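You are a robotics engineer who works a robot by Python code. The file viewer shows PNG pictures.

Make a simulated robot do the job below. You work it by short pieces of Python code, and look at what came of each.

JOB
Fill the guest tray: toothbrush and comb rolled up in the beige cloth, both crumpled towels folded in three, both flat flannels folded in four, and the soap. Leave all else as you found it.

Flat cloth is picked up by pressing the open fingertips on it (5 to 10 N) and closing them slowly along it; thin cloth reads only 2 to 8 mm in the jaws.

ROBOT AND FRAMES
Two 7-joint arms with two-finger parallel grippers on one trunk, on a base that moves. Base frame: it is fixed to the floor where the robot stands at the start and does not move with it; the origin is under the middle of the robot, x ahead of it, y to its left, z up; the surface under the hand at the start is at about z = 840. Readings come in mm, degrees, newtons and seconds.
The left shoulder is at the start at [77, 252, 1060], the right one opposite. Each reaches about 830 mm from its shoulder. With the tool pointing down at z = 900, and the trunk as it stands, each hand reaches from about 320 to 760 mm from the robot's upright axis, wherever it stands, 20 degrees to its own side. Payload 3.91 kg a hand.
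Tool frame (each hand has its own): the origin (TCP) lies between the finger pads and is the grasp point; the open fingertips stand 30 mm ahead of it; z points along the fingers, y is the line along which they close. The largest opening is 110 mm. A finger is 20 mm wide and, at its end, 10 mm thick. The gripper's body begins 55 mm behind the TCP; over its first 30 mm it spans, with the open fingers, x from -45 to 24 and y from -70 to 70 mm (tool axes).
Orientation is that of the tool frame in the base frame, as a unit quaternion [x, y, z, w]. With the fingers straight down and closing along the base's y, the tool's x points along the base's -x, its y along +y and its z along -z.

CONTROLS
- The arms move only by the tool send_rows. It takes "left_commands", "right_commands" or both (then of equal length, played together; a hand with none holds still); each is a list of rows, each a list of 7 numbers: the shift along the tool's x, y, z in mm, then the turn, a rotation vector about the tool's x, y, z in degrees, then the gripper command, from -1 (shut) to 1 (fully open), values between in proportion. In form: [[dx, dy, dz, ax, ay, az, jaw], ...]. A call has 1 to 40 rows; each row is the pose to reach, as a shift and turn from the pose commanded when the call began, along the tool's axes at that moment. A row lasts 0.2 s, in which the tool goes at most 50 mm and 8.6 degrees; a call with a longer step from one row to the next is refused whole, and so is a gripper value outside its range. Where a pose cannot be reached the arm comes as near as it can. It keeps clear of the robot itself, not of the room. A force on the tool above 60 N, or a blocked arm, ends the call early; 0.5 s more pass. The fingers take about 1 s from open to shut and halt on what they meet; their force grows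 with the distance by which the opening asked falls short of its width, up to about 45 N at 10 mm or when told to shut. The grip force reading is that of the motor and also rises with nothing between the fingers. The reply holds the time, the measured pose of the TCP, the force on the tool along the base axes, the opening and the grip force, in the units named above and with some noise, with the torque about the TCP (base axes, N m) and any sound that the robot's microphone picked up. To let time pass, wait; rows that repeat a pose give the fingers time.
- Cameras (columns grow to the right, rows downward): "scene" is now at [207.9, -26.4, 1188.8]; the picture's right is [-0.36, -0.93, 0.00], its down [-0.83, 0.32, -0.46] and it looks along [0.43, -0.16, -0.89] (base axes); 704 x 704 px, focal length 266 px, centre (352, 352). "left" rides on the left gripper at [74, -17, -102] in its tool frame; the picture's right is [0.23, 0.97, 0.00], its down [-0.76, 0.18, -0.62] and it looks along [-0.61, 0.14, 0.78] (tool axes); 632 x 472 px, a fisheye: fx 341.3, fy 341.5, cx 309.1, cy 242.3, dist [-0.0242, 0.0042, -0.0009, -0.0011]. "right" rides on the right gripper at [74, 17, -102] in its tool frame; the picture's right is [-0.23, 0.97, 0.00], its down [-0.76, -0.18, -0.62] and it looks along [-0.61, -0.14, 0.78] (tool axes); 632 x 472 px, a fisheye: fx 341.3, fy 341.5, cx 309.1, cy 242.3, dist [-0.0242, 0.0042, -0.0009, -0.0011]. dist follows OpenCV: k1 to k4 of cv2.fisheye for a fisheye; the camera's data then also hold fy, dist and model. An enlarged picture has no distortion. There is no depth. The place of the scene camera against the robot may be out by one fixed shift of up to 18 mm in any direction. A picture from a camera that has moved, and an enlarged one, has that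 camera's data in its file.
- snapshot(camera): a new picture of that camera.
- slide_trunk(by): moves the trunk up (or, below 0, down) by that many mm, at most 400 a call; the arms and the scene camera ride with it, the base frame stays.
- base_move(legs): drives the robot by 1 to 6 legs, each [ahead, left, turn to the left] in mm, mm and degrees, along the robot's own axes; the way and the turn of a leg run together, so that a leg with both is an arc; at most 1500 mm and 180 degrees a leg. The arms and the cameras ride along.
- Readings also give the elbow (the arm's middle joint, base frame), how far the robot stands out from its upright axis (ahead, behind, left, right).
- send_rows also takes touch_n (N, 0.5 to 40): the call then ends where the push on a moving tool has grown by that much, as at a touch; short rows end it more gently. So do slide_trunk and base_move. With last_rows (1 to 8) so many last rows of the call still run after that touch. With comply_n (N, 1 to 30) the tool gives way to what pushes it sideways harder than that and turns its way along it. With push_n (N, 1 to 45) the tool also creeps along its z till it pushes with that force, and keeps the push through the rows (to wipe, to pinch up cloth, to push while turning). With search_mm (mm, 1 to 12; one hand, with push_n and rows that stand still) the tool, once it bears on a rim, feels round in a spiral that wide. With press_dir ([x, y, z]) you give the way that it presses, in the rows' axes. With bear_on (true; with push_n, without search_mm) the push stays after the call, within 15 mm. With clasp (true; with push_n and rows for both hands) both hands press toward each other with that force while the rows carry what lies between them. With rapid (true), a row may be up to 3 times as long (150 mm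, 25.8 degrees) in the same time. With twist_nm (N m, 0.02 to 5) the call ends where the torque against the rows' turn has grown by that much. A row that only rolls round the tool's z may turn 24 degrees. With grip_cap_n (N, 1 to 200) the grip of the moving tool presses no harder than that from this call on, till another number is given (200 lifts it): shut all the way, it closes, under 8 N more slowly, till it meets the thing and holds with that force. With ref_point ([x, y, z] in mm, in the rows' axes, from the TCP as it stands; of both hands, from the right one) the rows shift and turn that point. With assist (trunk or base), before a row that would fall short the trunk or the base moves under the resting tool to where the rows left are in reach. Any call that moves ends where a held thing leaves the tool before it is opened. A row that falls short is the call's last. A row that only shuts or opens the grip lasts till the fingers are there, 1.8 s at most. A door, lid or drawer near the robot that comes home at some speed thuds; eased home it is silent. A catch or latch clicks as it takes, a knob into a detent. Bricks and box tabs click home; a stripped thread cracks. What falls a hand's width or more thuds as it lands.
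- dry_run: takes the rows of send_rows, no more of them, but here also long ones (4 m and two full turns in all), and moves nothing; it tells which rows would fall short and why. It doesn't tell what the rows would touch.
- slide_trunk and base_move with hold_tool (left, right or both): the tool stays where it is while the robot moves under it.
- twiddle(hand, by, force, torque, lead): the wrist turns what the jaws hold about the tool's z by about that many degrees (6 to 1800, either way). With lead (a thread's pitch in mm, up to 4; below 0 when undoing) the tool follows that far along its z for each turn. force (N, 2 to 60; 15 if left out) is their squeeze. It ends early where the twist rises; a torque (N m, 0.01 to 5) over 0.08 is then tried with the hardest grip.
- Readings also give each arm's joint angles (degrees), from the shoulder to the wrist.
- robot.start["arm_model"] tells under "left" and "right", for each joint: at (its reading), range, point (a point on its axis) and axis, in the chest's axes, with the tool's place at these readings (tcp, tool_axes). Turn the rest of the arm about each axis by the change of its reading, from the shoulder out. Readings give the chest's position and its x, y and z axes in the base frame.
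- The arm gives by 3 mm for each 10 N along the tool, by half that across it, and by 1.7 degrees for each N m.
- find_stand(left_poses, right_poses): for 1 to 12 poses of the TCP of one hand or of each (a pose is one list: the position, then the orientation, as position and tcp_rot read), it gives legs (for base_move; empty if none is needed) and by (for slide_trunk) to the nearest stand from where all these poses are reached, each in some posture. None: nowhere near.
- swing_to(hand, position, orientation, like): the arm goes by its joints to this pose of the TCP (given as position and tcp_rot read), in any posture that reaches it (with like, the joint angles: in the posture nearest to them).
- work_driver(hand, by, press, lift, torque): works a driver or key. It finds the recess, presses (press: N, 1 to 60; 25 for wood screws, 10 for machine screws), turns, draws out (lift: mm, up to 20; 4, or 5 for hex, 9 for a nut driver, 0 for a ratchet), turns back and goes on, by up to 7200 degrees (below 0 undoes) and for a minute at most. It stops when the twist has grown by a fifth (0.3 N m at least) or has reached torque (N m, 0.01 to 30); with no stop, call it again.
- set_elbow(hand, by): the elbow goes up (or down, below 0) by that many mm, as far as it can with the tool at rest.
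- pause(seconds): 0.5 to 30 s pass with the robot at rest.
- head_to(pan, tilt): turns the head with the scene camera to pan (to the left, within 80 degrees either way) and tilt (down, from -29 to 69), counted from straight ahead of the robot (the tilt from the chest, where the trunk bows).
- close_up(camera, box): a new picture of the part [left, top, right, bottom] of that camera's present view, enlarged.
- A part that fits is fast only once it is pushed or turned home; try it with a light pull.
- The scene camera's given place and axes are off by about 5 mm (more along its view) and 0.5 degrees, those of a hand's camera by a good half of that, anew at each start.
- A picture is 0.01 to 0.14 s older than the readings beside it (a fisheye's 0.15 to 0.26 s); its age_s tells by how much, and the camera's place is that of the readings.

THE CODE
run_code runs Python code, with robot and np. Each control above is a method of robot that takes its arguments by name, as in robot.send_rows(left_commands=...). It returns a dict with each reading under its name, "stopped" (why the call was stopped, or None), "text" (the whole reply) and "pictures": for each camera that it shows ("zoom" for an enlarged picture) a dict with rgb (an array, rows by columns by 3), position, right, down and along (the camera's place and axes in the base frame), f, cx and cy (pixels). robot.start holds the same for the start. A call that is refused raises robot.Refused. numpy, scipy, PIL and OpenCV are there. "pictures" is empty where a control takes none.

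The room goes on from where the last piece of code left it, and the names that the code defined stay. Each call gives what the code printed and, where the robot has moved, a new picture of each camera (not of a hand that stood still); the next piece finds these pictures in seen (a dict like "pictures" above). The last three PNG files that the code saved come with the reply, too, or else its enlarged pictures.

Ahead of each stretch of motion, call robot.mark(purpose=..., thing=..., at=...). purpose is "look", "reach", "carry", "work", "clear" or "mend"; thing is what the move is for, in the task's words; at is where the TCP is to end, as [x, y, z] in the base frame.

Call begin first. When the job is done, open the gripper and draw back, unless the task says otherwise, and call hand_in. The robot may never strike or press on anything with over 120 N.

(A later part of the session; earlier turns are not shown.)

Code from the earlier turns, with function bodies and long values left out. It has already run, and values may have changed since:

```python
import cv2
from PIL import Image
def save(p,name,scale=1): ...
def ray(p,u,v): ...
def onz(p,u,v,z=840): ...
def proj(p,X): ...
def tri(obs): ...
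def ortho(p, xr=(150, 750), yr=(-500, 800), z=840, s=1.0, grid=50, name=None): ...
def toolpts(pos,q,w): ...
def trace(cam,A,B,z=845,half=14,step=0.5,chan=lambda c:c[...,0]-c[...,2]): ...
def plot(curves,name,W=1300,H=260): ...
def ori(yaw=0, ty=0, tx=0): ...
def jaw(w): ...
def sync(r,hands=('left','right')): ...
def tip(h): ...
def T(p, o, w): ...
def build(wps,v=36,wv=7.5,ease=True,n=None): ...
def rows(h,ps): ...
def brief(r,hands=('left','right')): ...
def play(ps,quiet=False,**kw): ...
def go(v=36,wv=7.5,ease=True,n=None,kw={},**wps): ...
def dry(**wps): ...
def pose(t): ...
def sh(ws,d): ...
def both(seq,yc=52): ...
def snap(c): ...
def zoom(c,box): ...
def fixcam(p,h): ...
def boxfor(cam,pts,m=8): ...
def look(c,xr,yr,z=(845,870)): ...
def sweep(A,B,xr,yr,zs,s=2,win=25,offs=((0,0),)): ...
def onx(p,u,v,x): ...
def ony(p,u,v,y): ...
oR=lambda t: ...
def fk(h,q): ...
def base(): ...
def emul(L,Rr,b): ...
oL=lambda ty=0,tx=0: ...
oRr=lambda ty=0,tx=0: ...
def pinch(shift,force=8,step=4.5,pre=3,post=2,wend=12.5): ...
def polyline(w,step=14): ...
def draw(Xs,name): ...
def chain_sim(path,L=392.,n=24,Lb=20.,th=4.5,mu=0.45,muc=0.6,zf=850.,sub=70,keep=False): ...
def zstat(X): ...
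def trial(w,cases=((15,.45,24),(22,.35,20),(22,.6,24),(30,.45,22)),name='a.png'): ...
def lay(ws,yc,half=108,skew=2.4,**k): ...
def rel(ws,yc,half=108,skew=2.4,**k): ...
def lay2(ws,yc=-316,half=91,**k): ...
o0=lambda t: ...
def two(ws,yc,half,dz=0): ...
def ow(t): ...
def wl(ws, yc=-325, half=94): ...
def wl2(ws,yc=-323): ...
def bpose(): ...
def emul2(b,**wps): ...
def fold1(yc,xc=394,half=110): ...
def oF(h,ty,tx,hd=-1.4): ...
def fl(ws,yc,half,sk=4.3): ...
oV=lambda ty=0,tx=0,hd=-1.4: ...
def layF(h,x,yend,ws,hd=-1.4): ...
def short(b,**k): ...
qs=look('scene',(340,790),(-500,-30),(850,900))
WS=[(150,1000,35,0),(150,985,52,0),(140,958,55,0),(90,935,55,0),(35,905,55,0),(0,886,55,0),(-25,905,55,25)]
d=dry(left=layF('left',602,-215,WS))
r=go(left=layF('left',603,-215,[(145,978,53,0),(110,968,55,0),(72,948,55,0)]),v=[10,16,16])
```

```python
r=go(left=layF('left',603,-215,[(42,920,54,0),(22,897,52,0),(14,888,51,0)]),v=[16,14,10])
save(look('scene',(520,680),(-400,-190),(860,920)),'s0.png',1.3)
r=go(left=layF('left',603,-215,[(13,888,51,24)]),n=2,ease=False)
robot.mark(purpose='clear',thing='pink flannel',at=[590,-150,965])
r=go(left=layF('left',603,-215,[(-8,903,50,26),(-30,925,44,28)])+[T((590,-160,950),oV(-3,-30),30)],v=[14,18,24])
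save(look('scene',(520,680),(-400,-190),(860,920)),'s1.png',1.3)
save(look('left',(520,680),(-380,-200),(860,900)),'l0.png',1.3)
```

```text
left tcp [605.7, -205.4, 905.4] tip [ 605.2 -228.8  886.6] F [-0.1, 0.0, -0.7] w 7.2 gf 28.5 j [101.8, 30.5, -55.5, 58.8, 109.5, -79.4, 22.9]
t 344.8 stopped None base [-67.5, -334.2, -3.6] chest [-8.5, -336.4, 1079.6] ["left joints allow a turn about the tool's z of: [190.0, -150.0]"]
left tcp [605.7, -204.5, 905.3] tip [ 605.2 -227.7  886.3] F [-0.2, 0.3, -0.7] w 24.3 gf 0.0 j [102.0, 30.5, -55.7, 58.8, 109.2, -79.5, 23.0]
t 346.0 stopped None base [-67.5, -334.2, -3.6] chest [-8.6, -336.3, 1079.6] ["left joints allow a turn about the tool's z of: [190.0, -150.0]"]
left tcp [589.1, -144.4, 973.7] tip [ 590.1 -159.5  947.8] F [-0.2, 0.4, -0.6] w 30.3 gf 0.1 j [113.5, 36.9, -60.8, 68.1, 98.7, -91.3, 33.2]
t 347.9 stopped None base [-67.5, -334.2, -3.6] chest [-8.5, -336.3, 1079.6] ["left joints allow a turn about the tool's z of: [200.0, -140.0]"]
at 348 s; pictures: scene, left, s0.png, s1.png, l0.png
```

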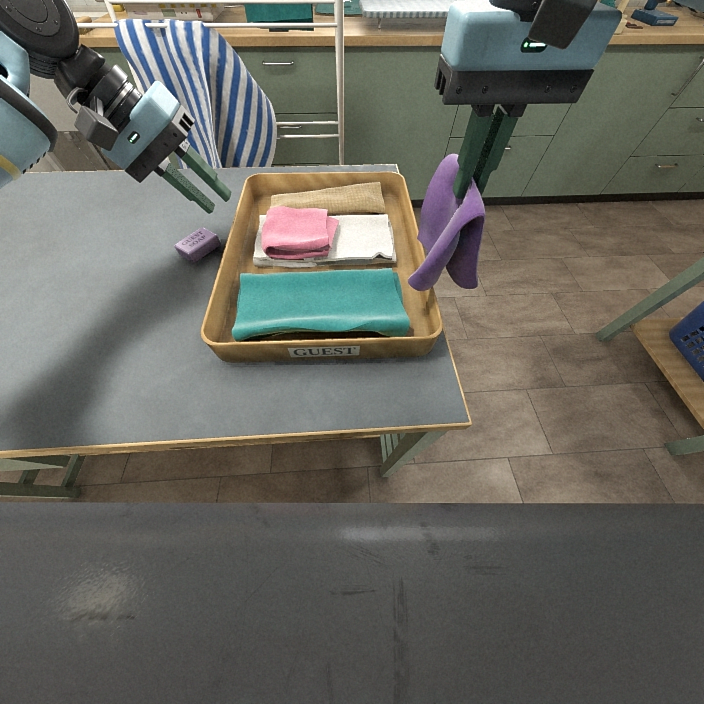

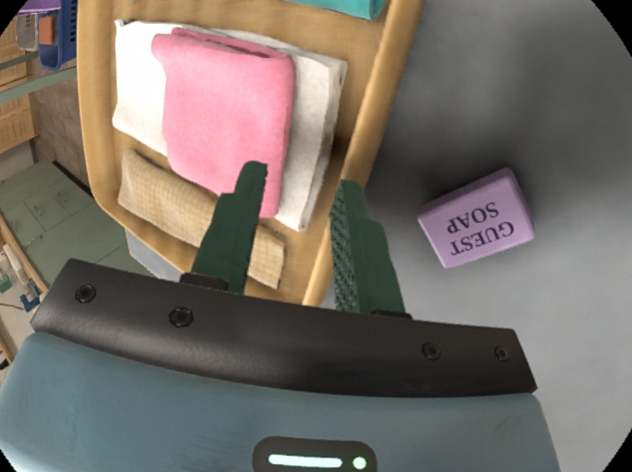

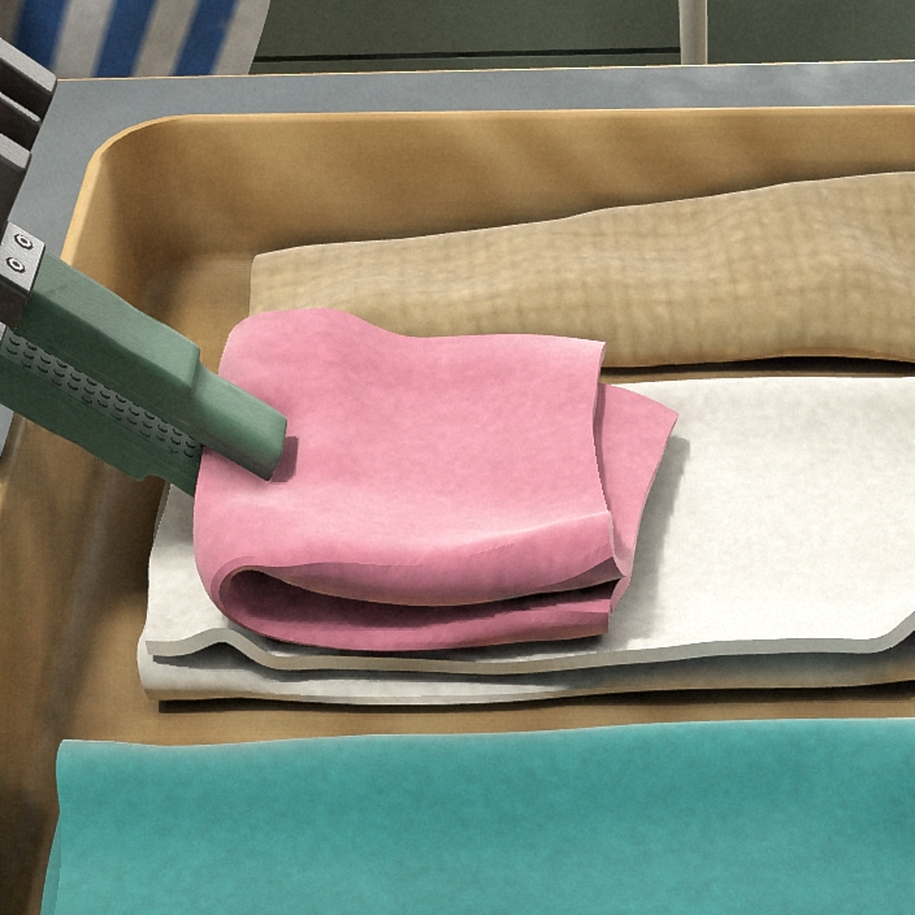

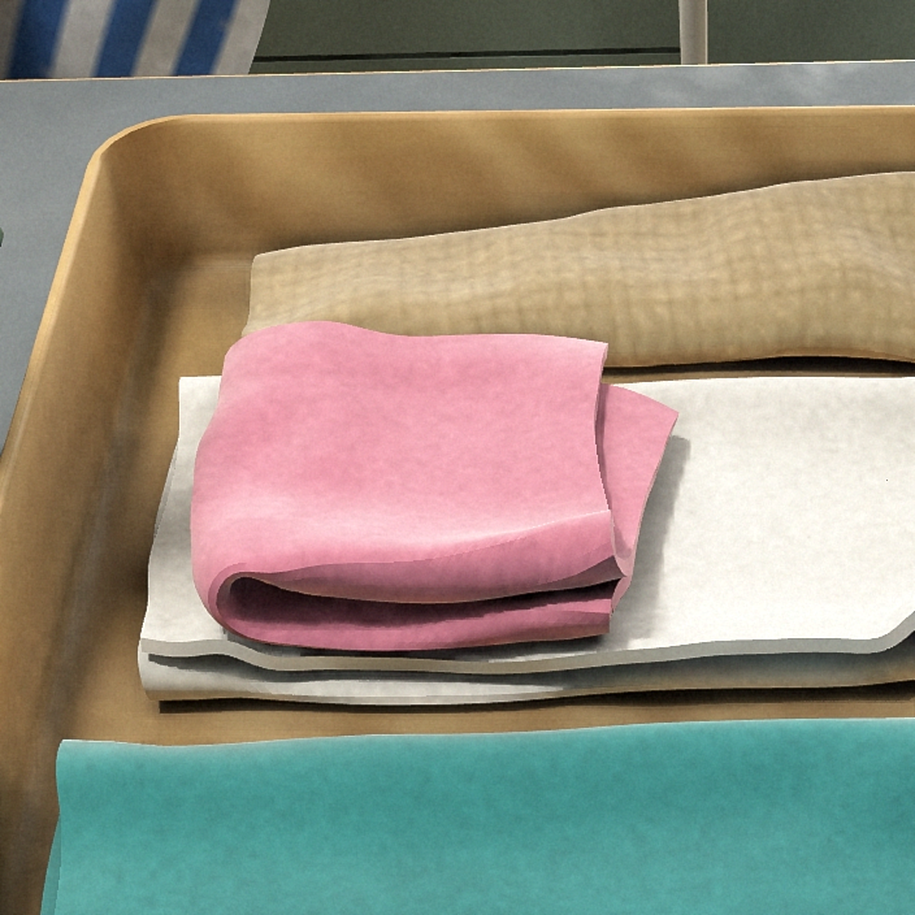

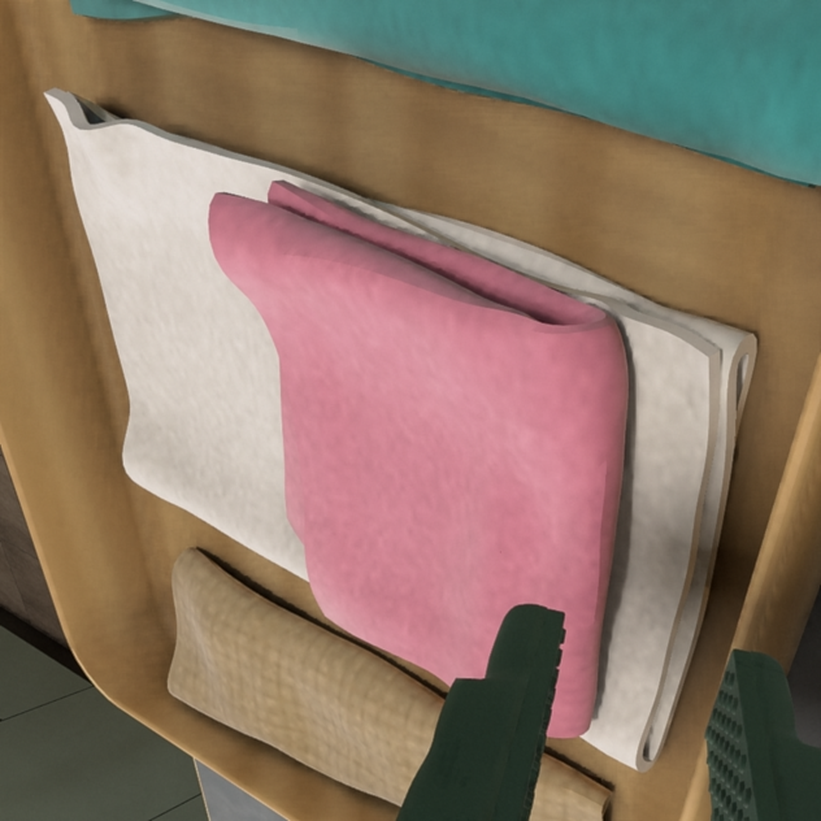

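```python
qS=look('scene',(570,660),(-120,-30),(844,872)); qL=look('left',(570,660),(-120,-30),(844,872))
save(qS,'s0.png',1.2); save(qL,'l0.png',1.2)
```

```text
at 348 s; pictures: s0.png, l0.png
```

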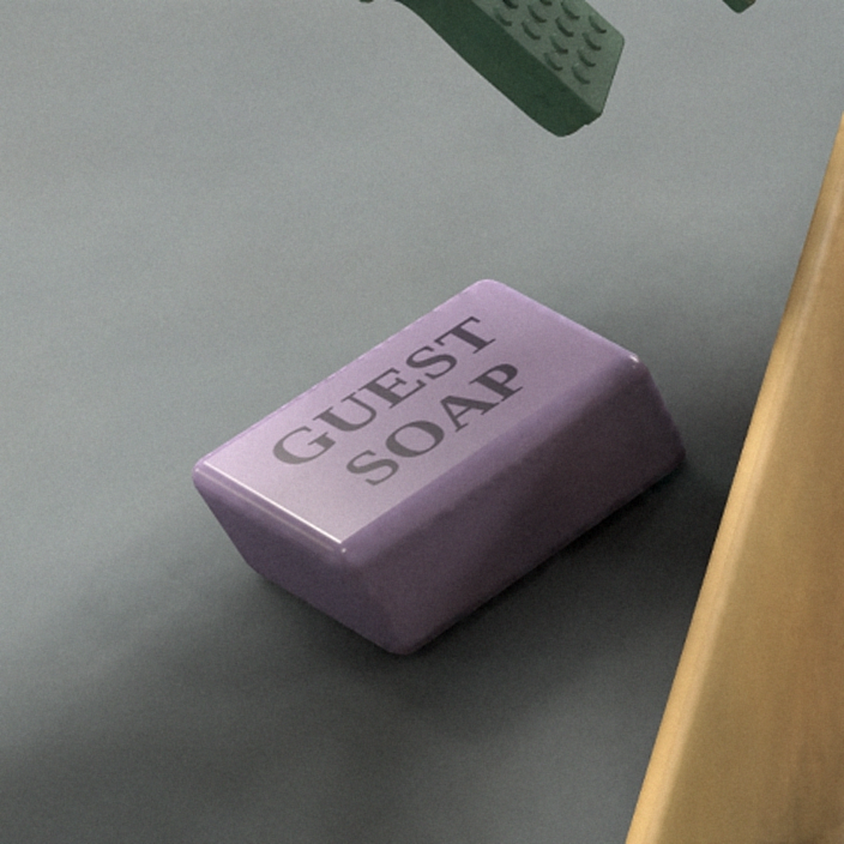

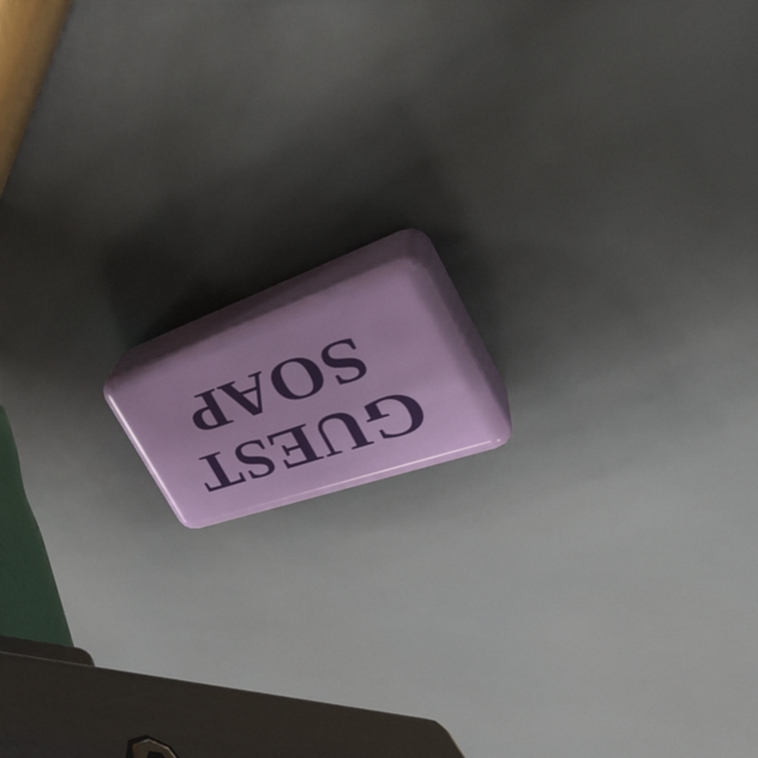

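```python
s=1.2
pairs=[((201,468),(500,440)),((343,548),(413,265)),((638,360),(109,393)),((485,283),(188,523))]
P=[]
for a,b in pairs:
    X,e=tri([(qS,a[0]/s,a[1]/s),(qL,b[0]/s,b[1]/s)]); Y=onz(qL,b[0]/s,b[1]/s,868); print(X.round(1),np.round(e,1),Y.round(1)); P.append(Y)
P=np.array(P); SC=P.mean(0); ax=(P[2]+P[3]-P[0]-P[1])/2; sh_=(P[0]+P[3]-P[1]-P[2])/2
print(SC,np.linalg.norm(ax),np.linalg.norm(sh_),np.degrees(np.arctan2(ax[1],ax[0])),np.degrees(np.arctan2(sh_[1],sh_[0])))
YS=np.degrees(np.arctan2(ax[1],ax[0]))
dry(left=[T((SC[0],SC[1],905),ori(YS,0,0),62),T((SC[0],SC[1],850),ori(YS,0,0),62),T((SC[0],SC[1],925),ori(YS,0,0),35),T((445,-240,925),ori(-2,0,0),35),T((445,-240,872),ori(-2,0,0),35)]);
```

```text
[598.5 -35.8 863. ] [0.3 0.3] [596.2 -37.2 868. ]
[571.6 -69.  865.8] [0.3 0.3] [570.7 -69.1 868. ]
[ 626.5 -108.7  861.7] [0.4 0.4] [ 623.3 -108.8  868. ]
[649.9 -76.5 863.2] [0.8 0.8] [647.3 -77.7 868. ]
[609.3766454  -73.19628711 868.        ] 65.44902014055181 40.05521740564275 -37.72511428433285 51.844321195981784
every row is in reach
at 348 s; pictures: scene
```

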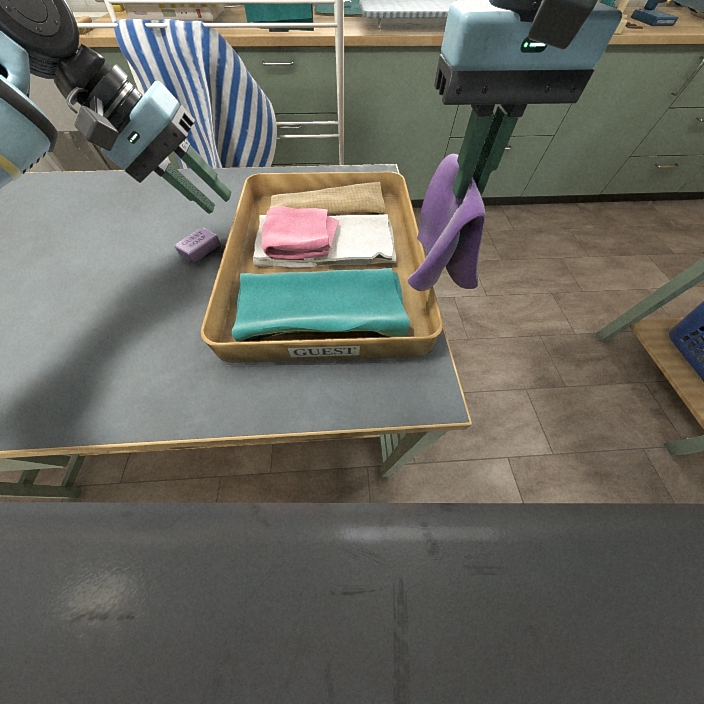

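```python
robot.mark(purpose='carry',thing='purple flannel',at=[443,-292,1010])
SC=np.array([611.5,-72.5]); YS=-37.7
Rr=[T((445,-385,1020),oV(0,24),0)]+layF('right',442,-422,[(154,993,52,0)])
L=[T((600,-110,940),ori(-20,-2,-15),48),T((SC[0],SC[1],915),ori(YS,0,0),66)]
d=dry(left=L,right=Rr)
if 'every row' in d['text']:
    r=go(left=L,right=Rr,v=28)
    save(look('scene',(360,520),(-380,-190),(860,1000)),'s0.png',1.4)
```

```text
every row is in reach
left tcp [611.3, -72.4, 943.4] tip [611.3 -72.3 913.4] F [0.2, 0.1, -0.2] w 64.4 gf 0.0 j [121.6, 31.7, -75.8, 57.3, 82.0, -101.8, -9.3]
right tcp [443.8, -292.0, 1010.9] tip [ 444.4 -268.4  992.4] F [-1.0, 0.6, 0.4] w 6.9 gf 38.8 j [115.7, 21.8, -71.9, 95.6, -75.7, 57.3, -112.8]
t 350.1 stopped None base [-67.5, -334.2, -3.6] chest [-8.6, -336.3, 1079.6] ["left joints allow a turn about the tool's z of: [160.0, -180.0]", "right joints allow a turn about the tool's z of: [360.0, -60.0]"]
at 350 s; pictures: scene, right, left, s0.png
```

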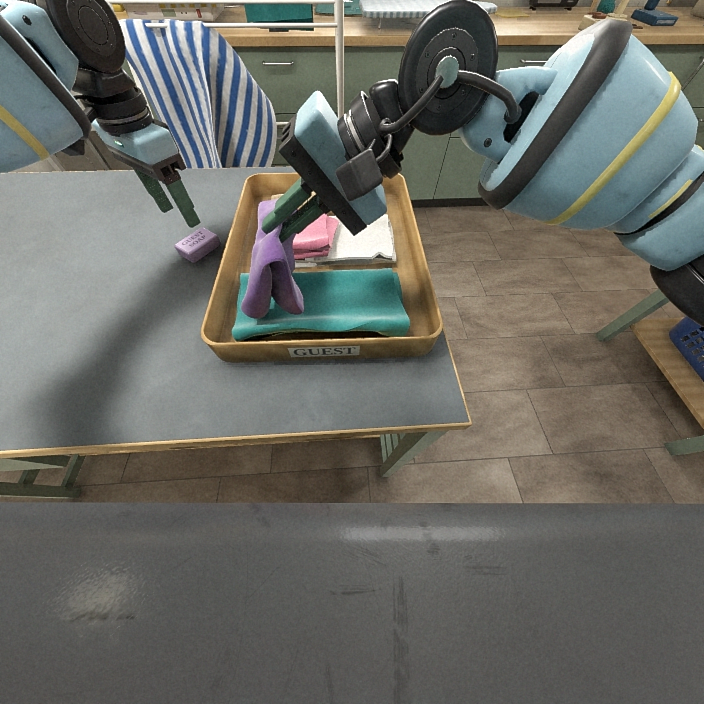

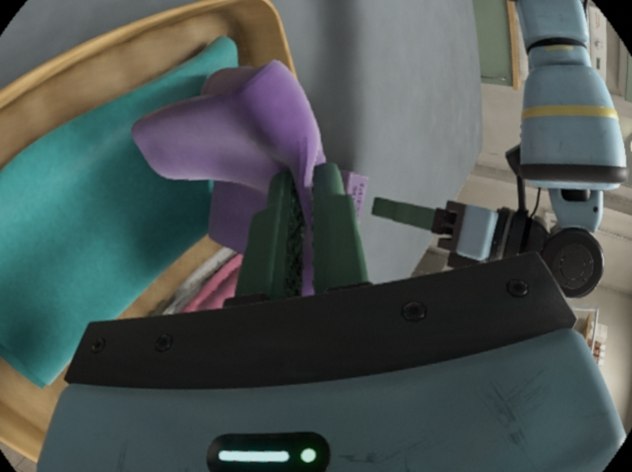

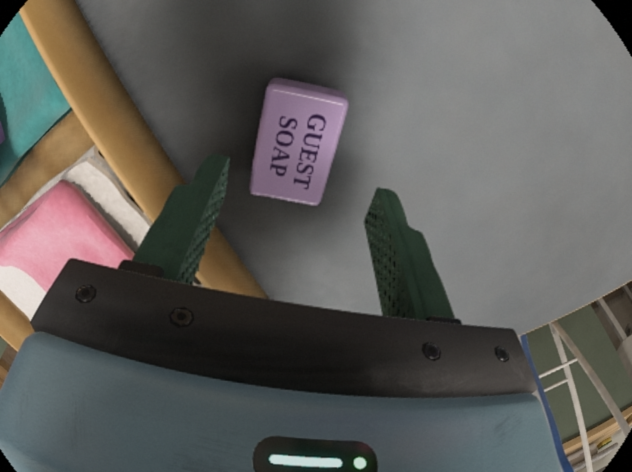

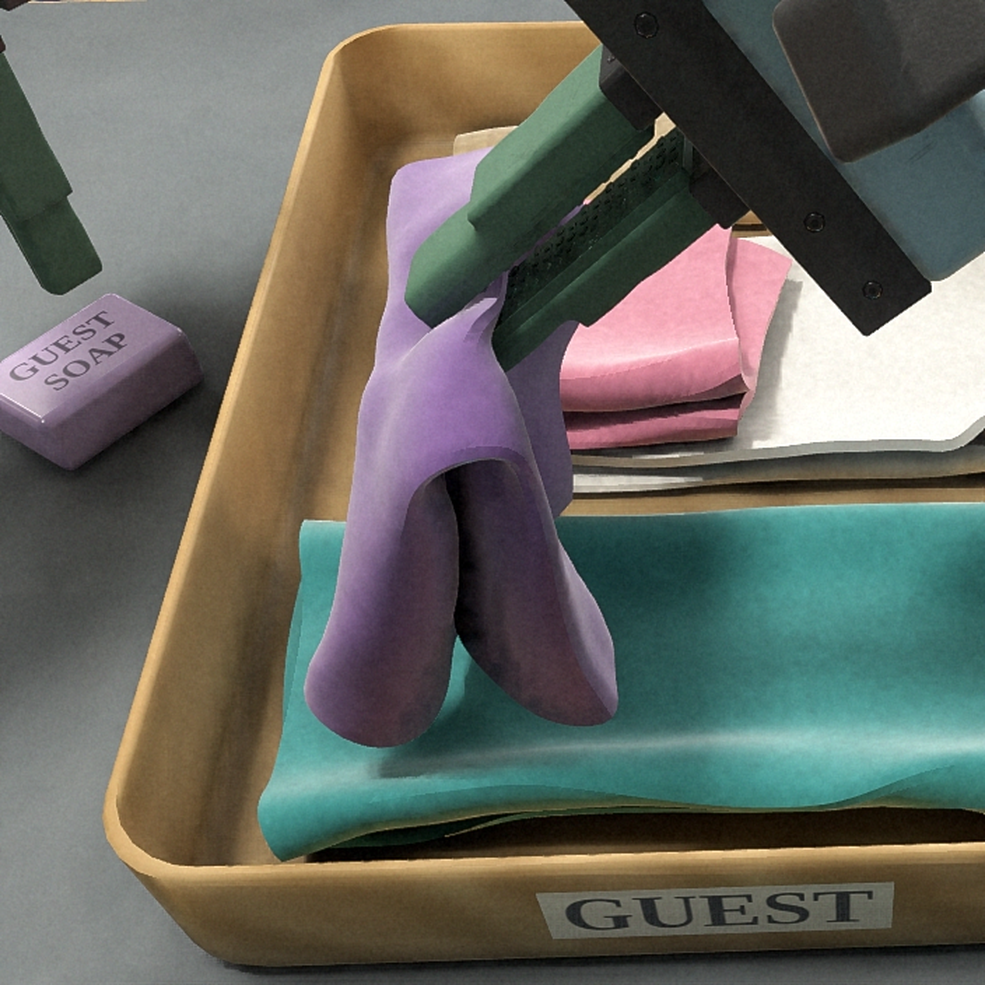

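```python
robot.mark(purpose='work',thing='purple flannel',at=[441,-440,905])
r=go(right=layF('right',442,-422,[(151,974,54,0),(112,966,56,0),(66,947,56,0)]),v=[10,16,16])
save(look('scene',(360,520),(-420,-230),(860,970)),'s0.png',1.4)
```

```text
right tcp [440.6, -380.9, 961.8] tip [ 441.1 -356.1  945. ] F [-0.9, 0.7, 0.4] w 6.8 gf 38.6 j [104.7, 35.9, -67.4, 102.5, -71.4, 56.4, -125.2]
t 352.6 stopped None base [-67.5, -334.2, -3.6] chest [-8.5, -336.2, 1079.6] ["right joints allow a turn about the tool's z of: [360.0, -50.0]"]
at 353 s; pictures: scene, right, s0.png
```

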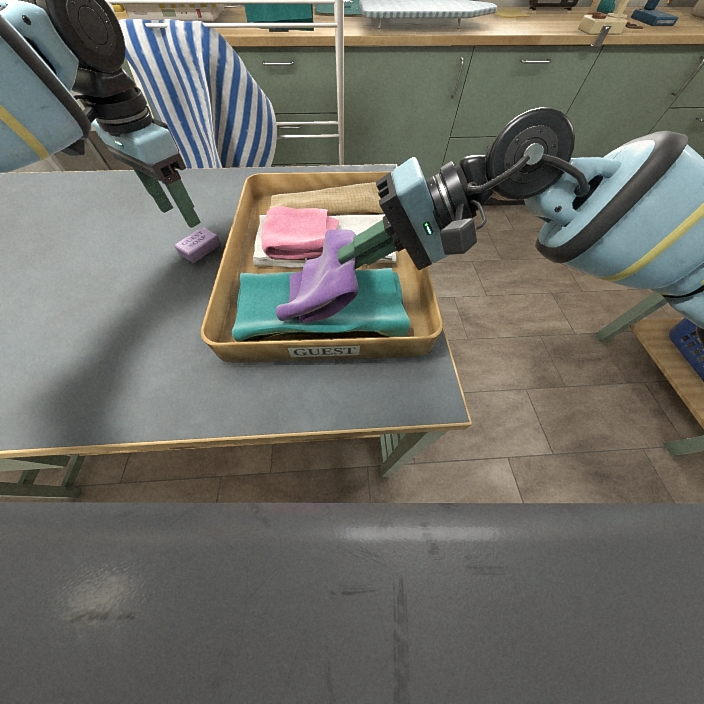

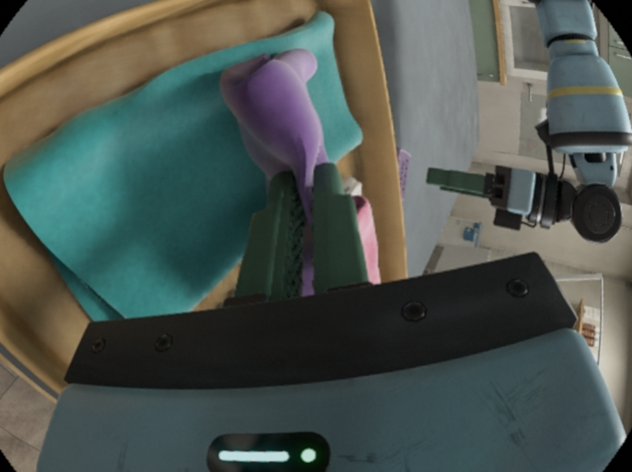

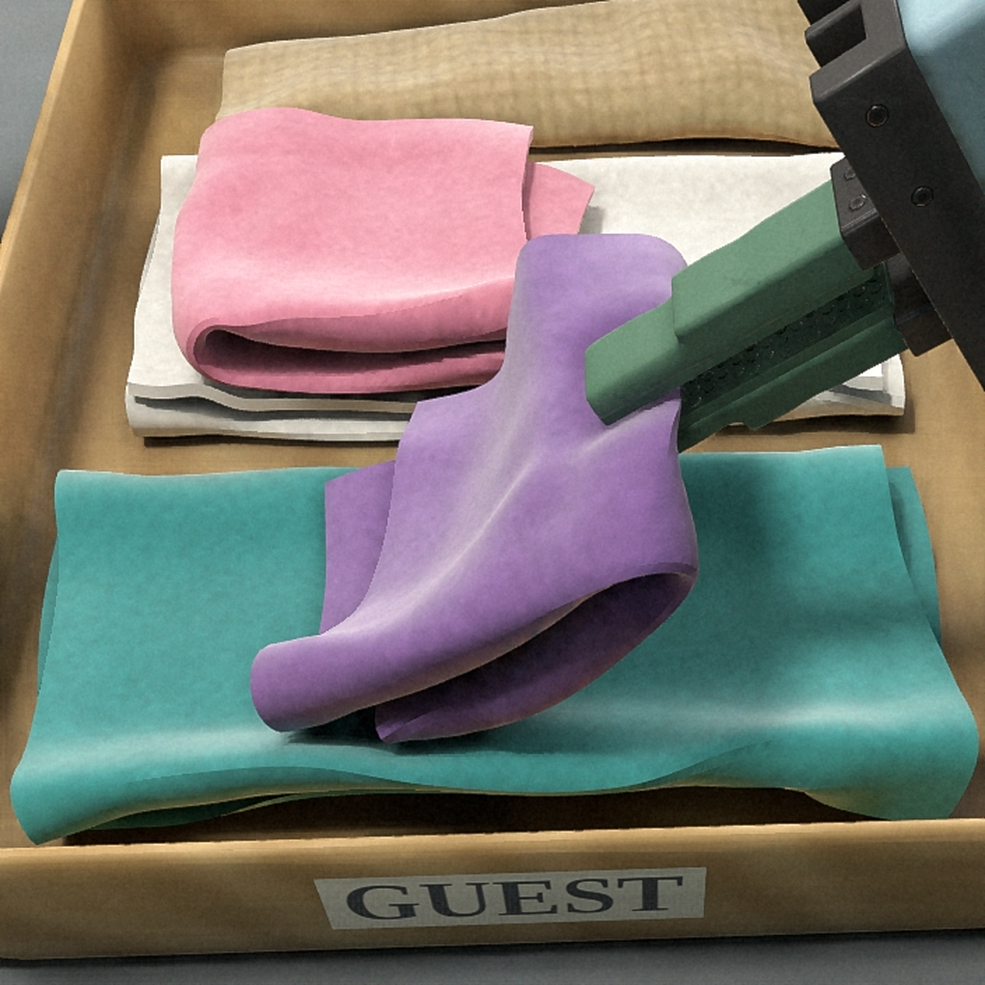

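```python
r=go(right=layF('right',442,-422,[(34,920,55,0),(12,898,54,0),(2,889,53,0)]),v=[16,14,10])
save(look('scene',(360,520),(-450,-260),(860,920)),'s0.png',1.4)
```

```text
right tcp [438.7, -444.2, 905.4] tip [ 439.3 -420.2  887.4] F [-1.0, 1.1, 0.5] w 6.8 gf 39.0 j [99.2, 44.1, -68.4, 103.0, -69.3, 57.5, -135.3]
t 354.9 stopped None base [-67.5, -334.2, -3.6] chest [-8.6, -336.3, 1079.8] ["right joints allow a turn about the tool's z of: [360.0, -40.0]"]
at 355 s; pictures: scene, right, s0.png
```

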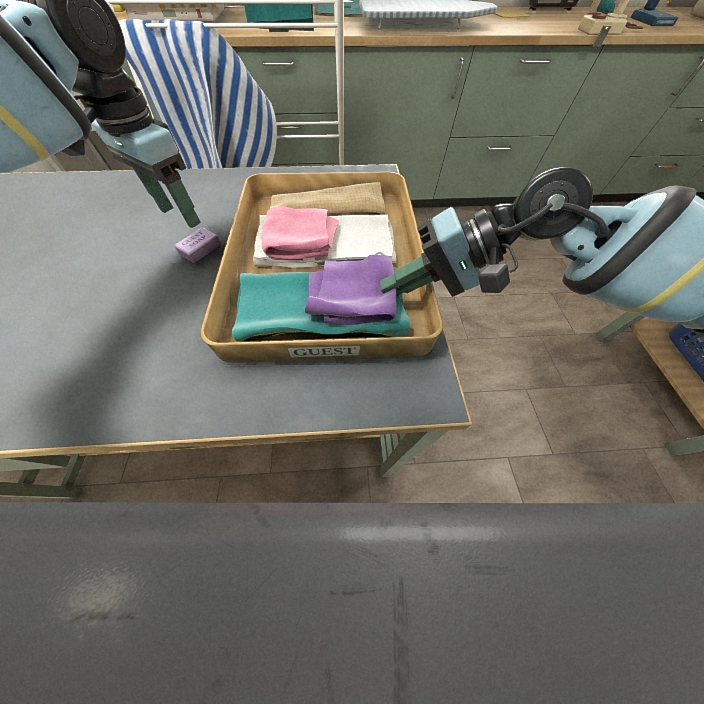

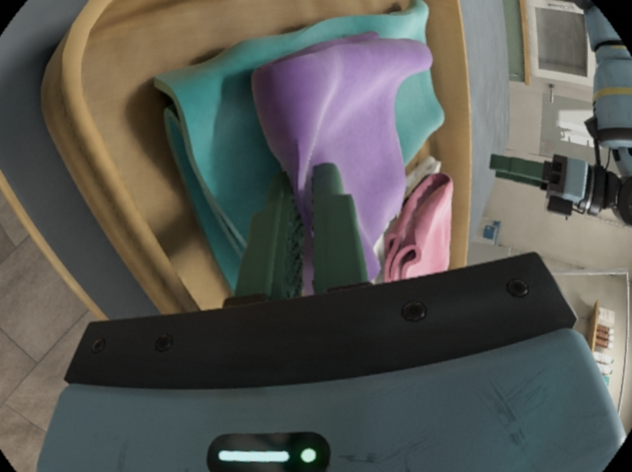

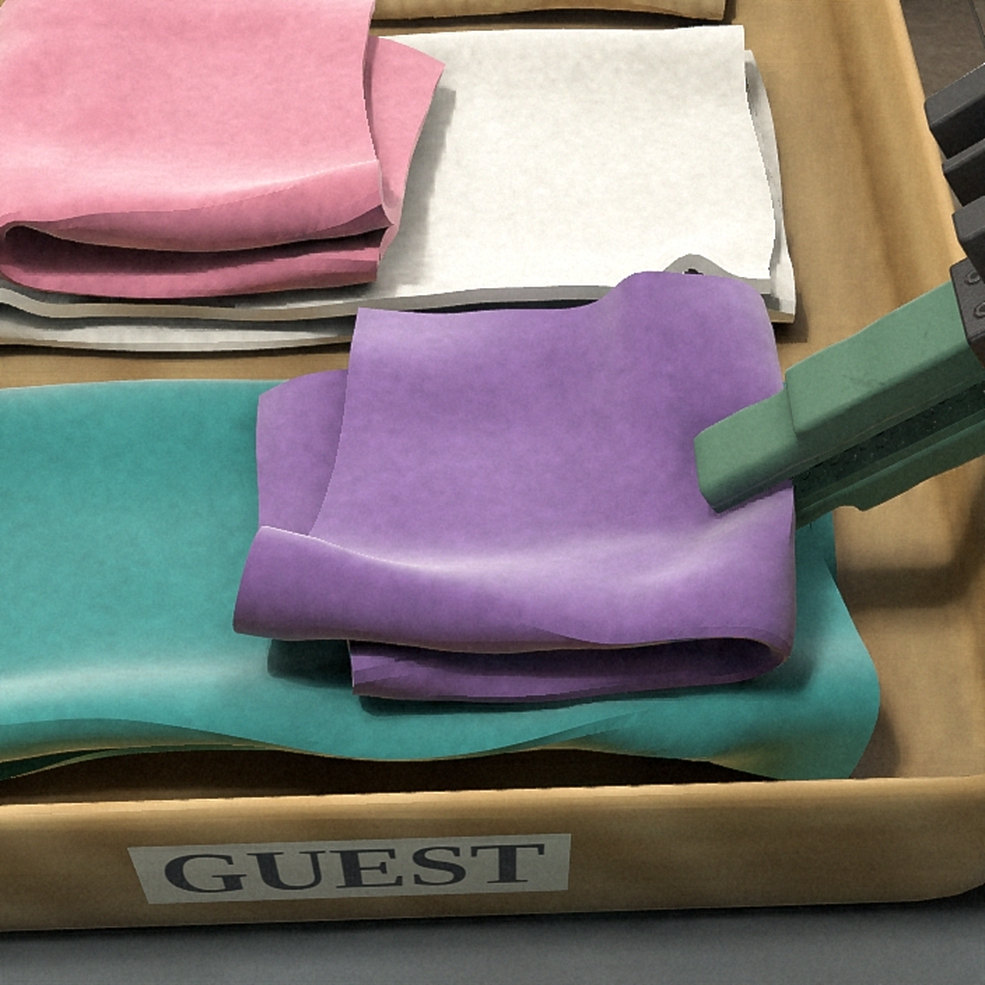

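```python
r=go(right=layF('right',442,-422,[(1,889,53,24)]),n=2,ease=False)
robot.mark(purpose='clear',thing='purple flannel',at=[430,-520,985])
r=go(right=layF('right',442,-422,[(-20,905,52,26),(-44,928,46,28)])+[T((430,-505,960),oV(-3,32),34)],v=[14,18,24])
qs=look('scene',(360,690),(-470,-170),(860,910)); save(qs,'s0.png',1.5)
qr=look('right',(370,530),(-445,-280),(860,900)); save(qr,'r0.png',1.4)
ortho(qs,(350,700),(-490,-150),882,2.8,25,'o0.png');
```

```text
right tcp [438.8, -445.1, 905.2] tip [ 439.4 -421.1  887.2] F [-1.1, 0.9, 0.6] w 24.1 gf 0.0 j [99.1, 44.2, -68.3, 103.0, -69.2, 57.6, -135.4]
t 355.9 stopped None base [-67.5, -334.2, -3.6] chest [-8.6, -336.3, 1079.8] ["right joints allow a turn about the tool's z of: [360.0, -40.0]"]
right tcp [428.1, -521.7, 984.7] tip [ 429.9 -505.9  959.3] F [-0.7, 0.7, 0.7] w 33.1 gf 0.1 j [115.5, 49.2, -68.4, 106.2, -73.1, 79.4, -125.8]
t 358.1 stopped None base [-67.5, -334.2, -3.6] chest [-8.6, -336.2, 1079.8] ["right joints allow a turn about the tool's z of: [330.0, -50.0]"]
at 358 s; pictures: scene, right, s0.png, r0.png, o0.png
```

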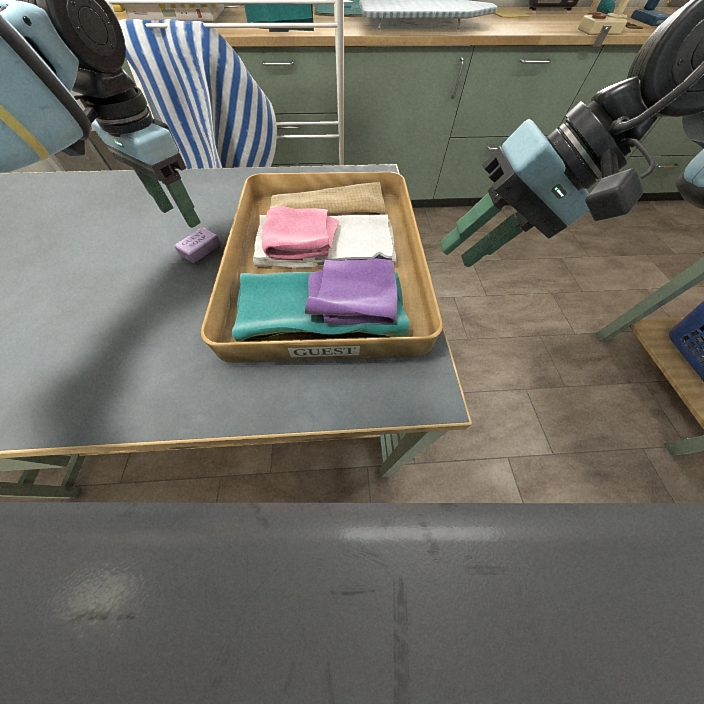

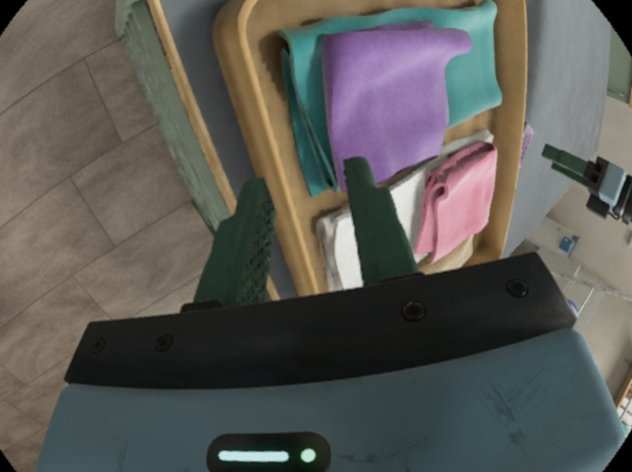

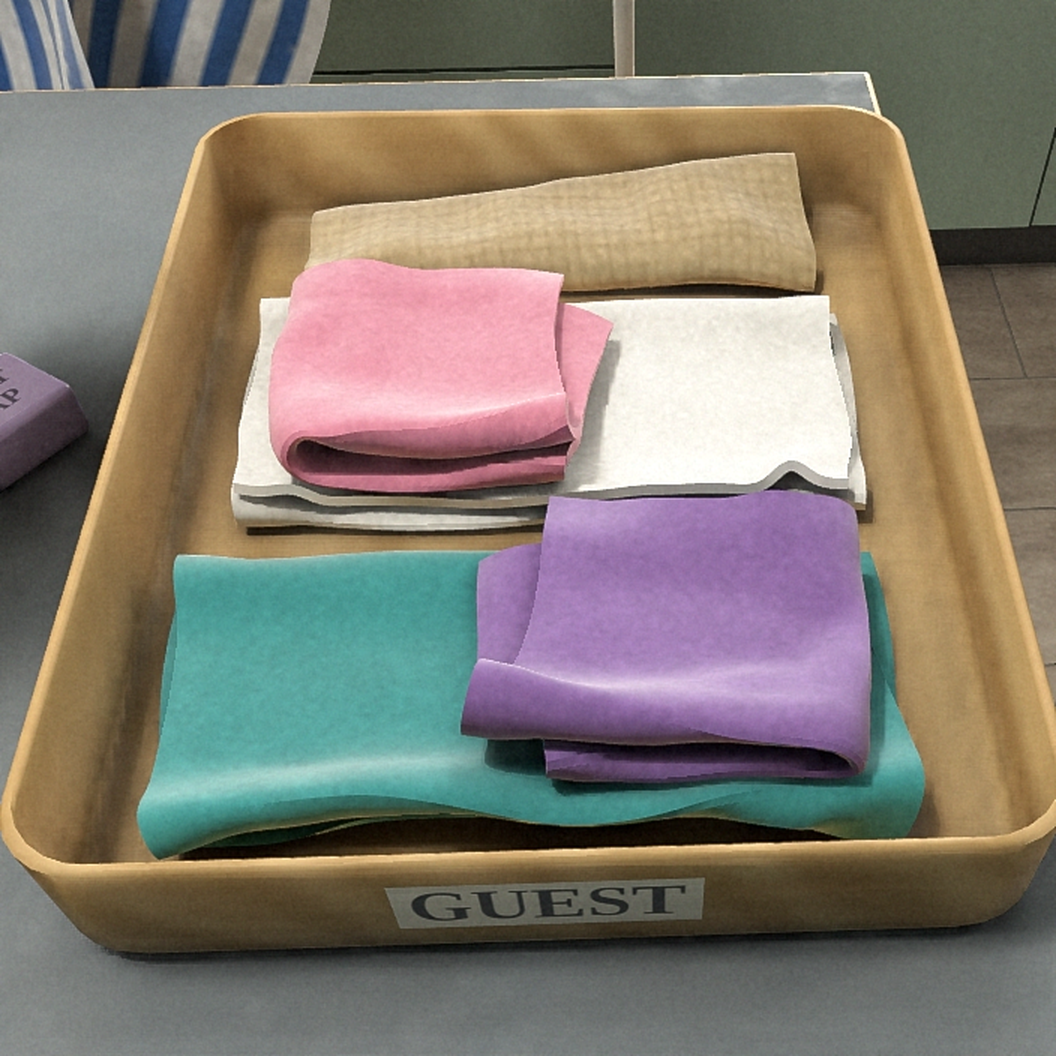

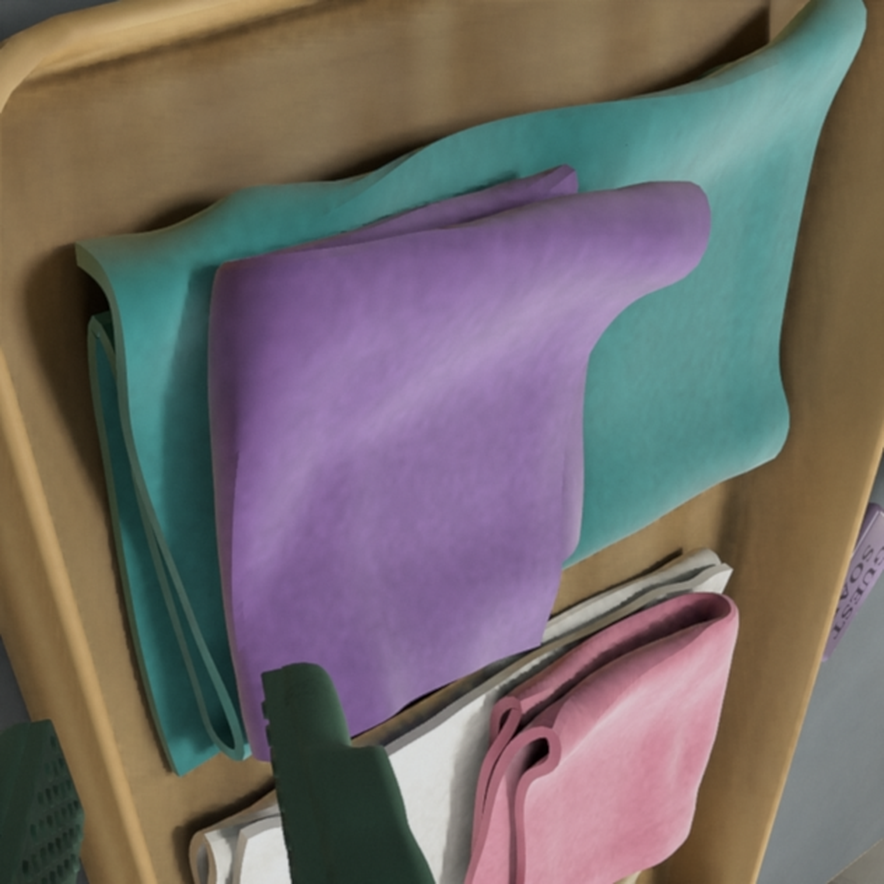

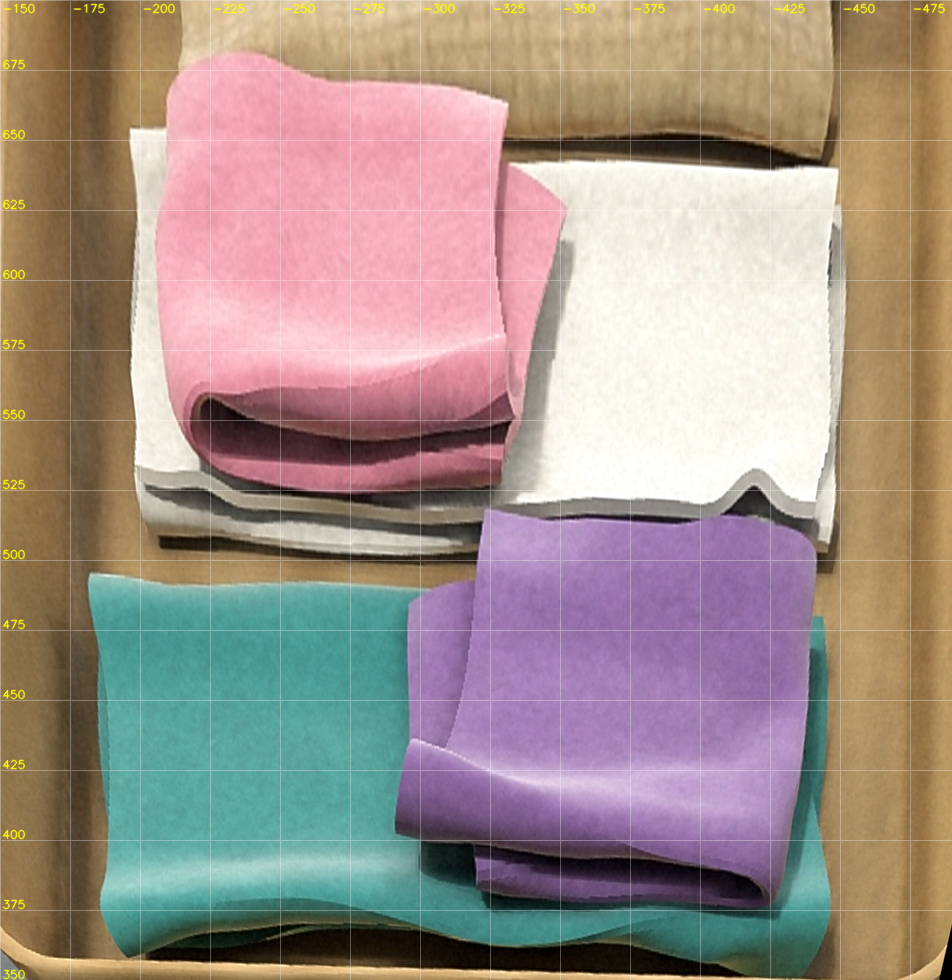

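```python
def along_ray(p,u,v,q,s,zs):
    return [(z,onz(p,u,v,z).round(0),(proj(q,onz(p,u,v,z))*s).round(0)) for z in zs]
im=Image.fromarray(qr['rgb']).resize((884,884),Image.LANCZOS); im=np.array(im)
for (u,v),col in [((480,660),(255,255,0)),((462,733),(255,0,0)),((548,497),(0,255,255)),((547,777),(255,255,255)),((565,393),(0,255,0)),((478,562),(0,0,255)),((300,437),(255,128,0))]:
    for z,X,uv in along_ray(qs,u/1.5,v/1.5,qr,1.4,range(865,925,5)):
        cv2.circle(im,tuple(int(a) for a in uv),2,col,-1)
        if z%10==0: cv2.putText(im,str(z)[1:],(int(uv[0])+3,int(uv[1])-3),cv2.FONT_HERSHEY_SIMPLEX,0.35,col,1,cv2.LINE_AA)
save(im,'r0.png',1.2)
```

```text
at 358 s; pictures: r0.png
```

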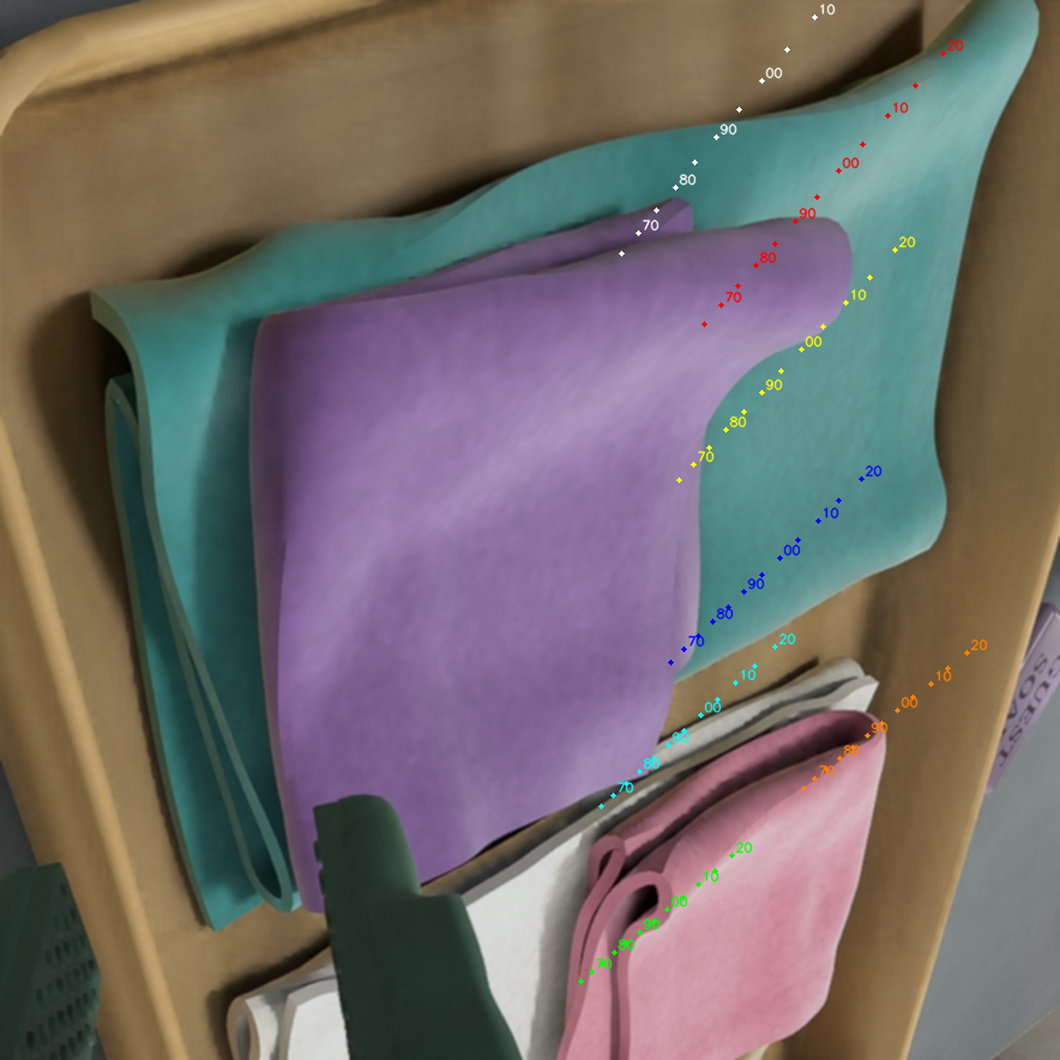

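```python
qL=look('left',(570,660),(-120,-30),(844,872))
im=ortho(qL,(560,665),(-125,-20),866,6,10)
u=lambda X:(int(round((-20-X[1])*6)),int(round((665-X[0])*6)))
a=np.radians(YS); e1=np.array([np.cos(a),np.sin(a)]); e2=np.array([-e1[1],e1[0]])
cv2.polylines(im,[np.array([u(SC+i*35*e1+j*22.5*e2) for i,j in((1,1),(1,-1),(-1,-1),(-1,1))])],True,(0,255,0),1)
save(im,'o0.png',1.2)
```

```text
at 358 s; pictures: o0.png
```

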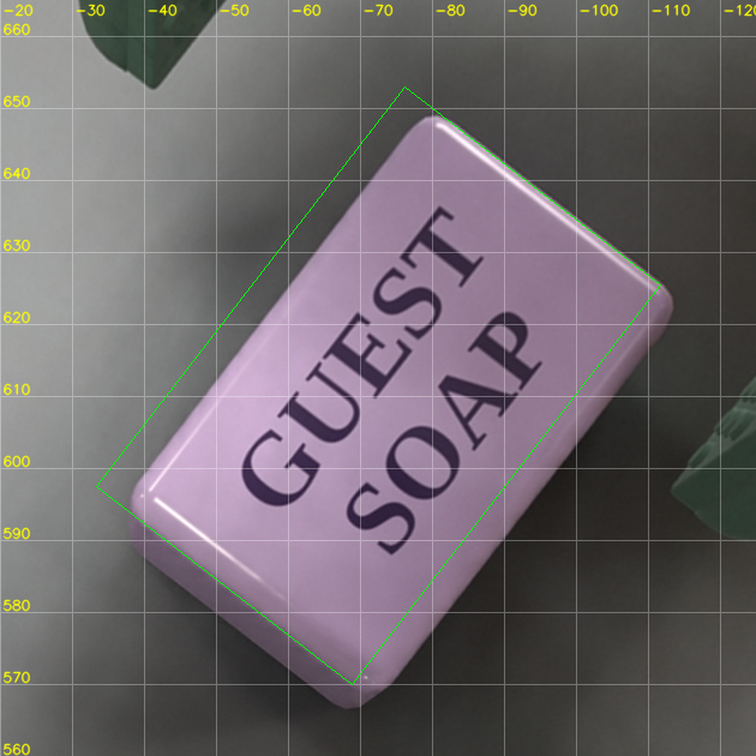

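```python
SC=np.array([609.8,-74.8])
robot.mark(purpose='reach',thing='soap',at=[610,-75,881])
r=go(left=[T((SC[0],SC[1],851),ori(YS,0,0),62)],v=22)
r=go(left=[T((SC[0],SC[1],851),ori(YS,0,0),0)],n=1,ease=False,kw=dict(grip_cap_n=18))
```

```text
left tcp [609.6, -74.7, 879.0] tip [609.6 -74.6 849. ] F [0.0, 0.4, -0.4] w 61.4 gf 0.0 j [115.1, 32.5, -75.9, 59.6, 79.6, -96.2, -8.1]
t 359.6 stopped None base [-67.5, -334.2, -3.6] chest [-8.6, -336.3, 1079.8] ["left joints allow a turn about the tool's z of: [160.0, -180.0]"]
left tcp [609.6, -74.7, 879.2] tip [609.6 -74.6 849.2] F [0.1, -0.1, -0.2] w 44.5 gf 16.8 j [115.1, 32.5, -75.9, 59.5, 79.6, -96.2, -8.1]
t 361.0 stopped None base [-67.5, -334.2, -3.6] chest [-8.6, -336.3, 1079.8] ["left joints allow a turn about the tool's z of: [160.0, -180.0]"]
at 361 s; pictures: scene, left
```

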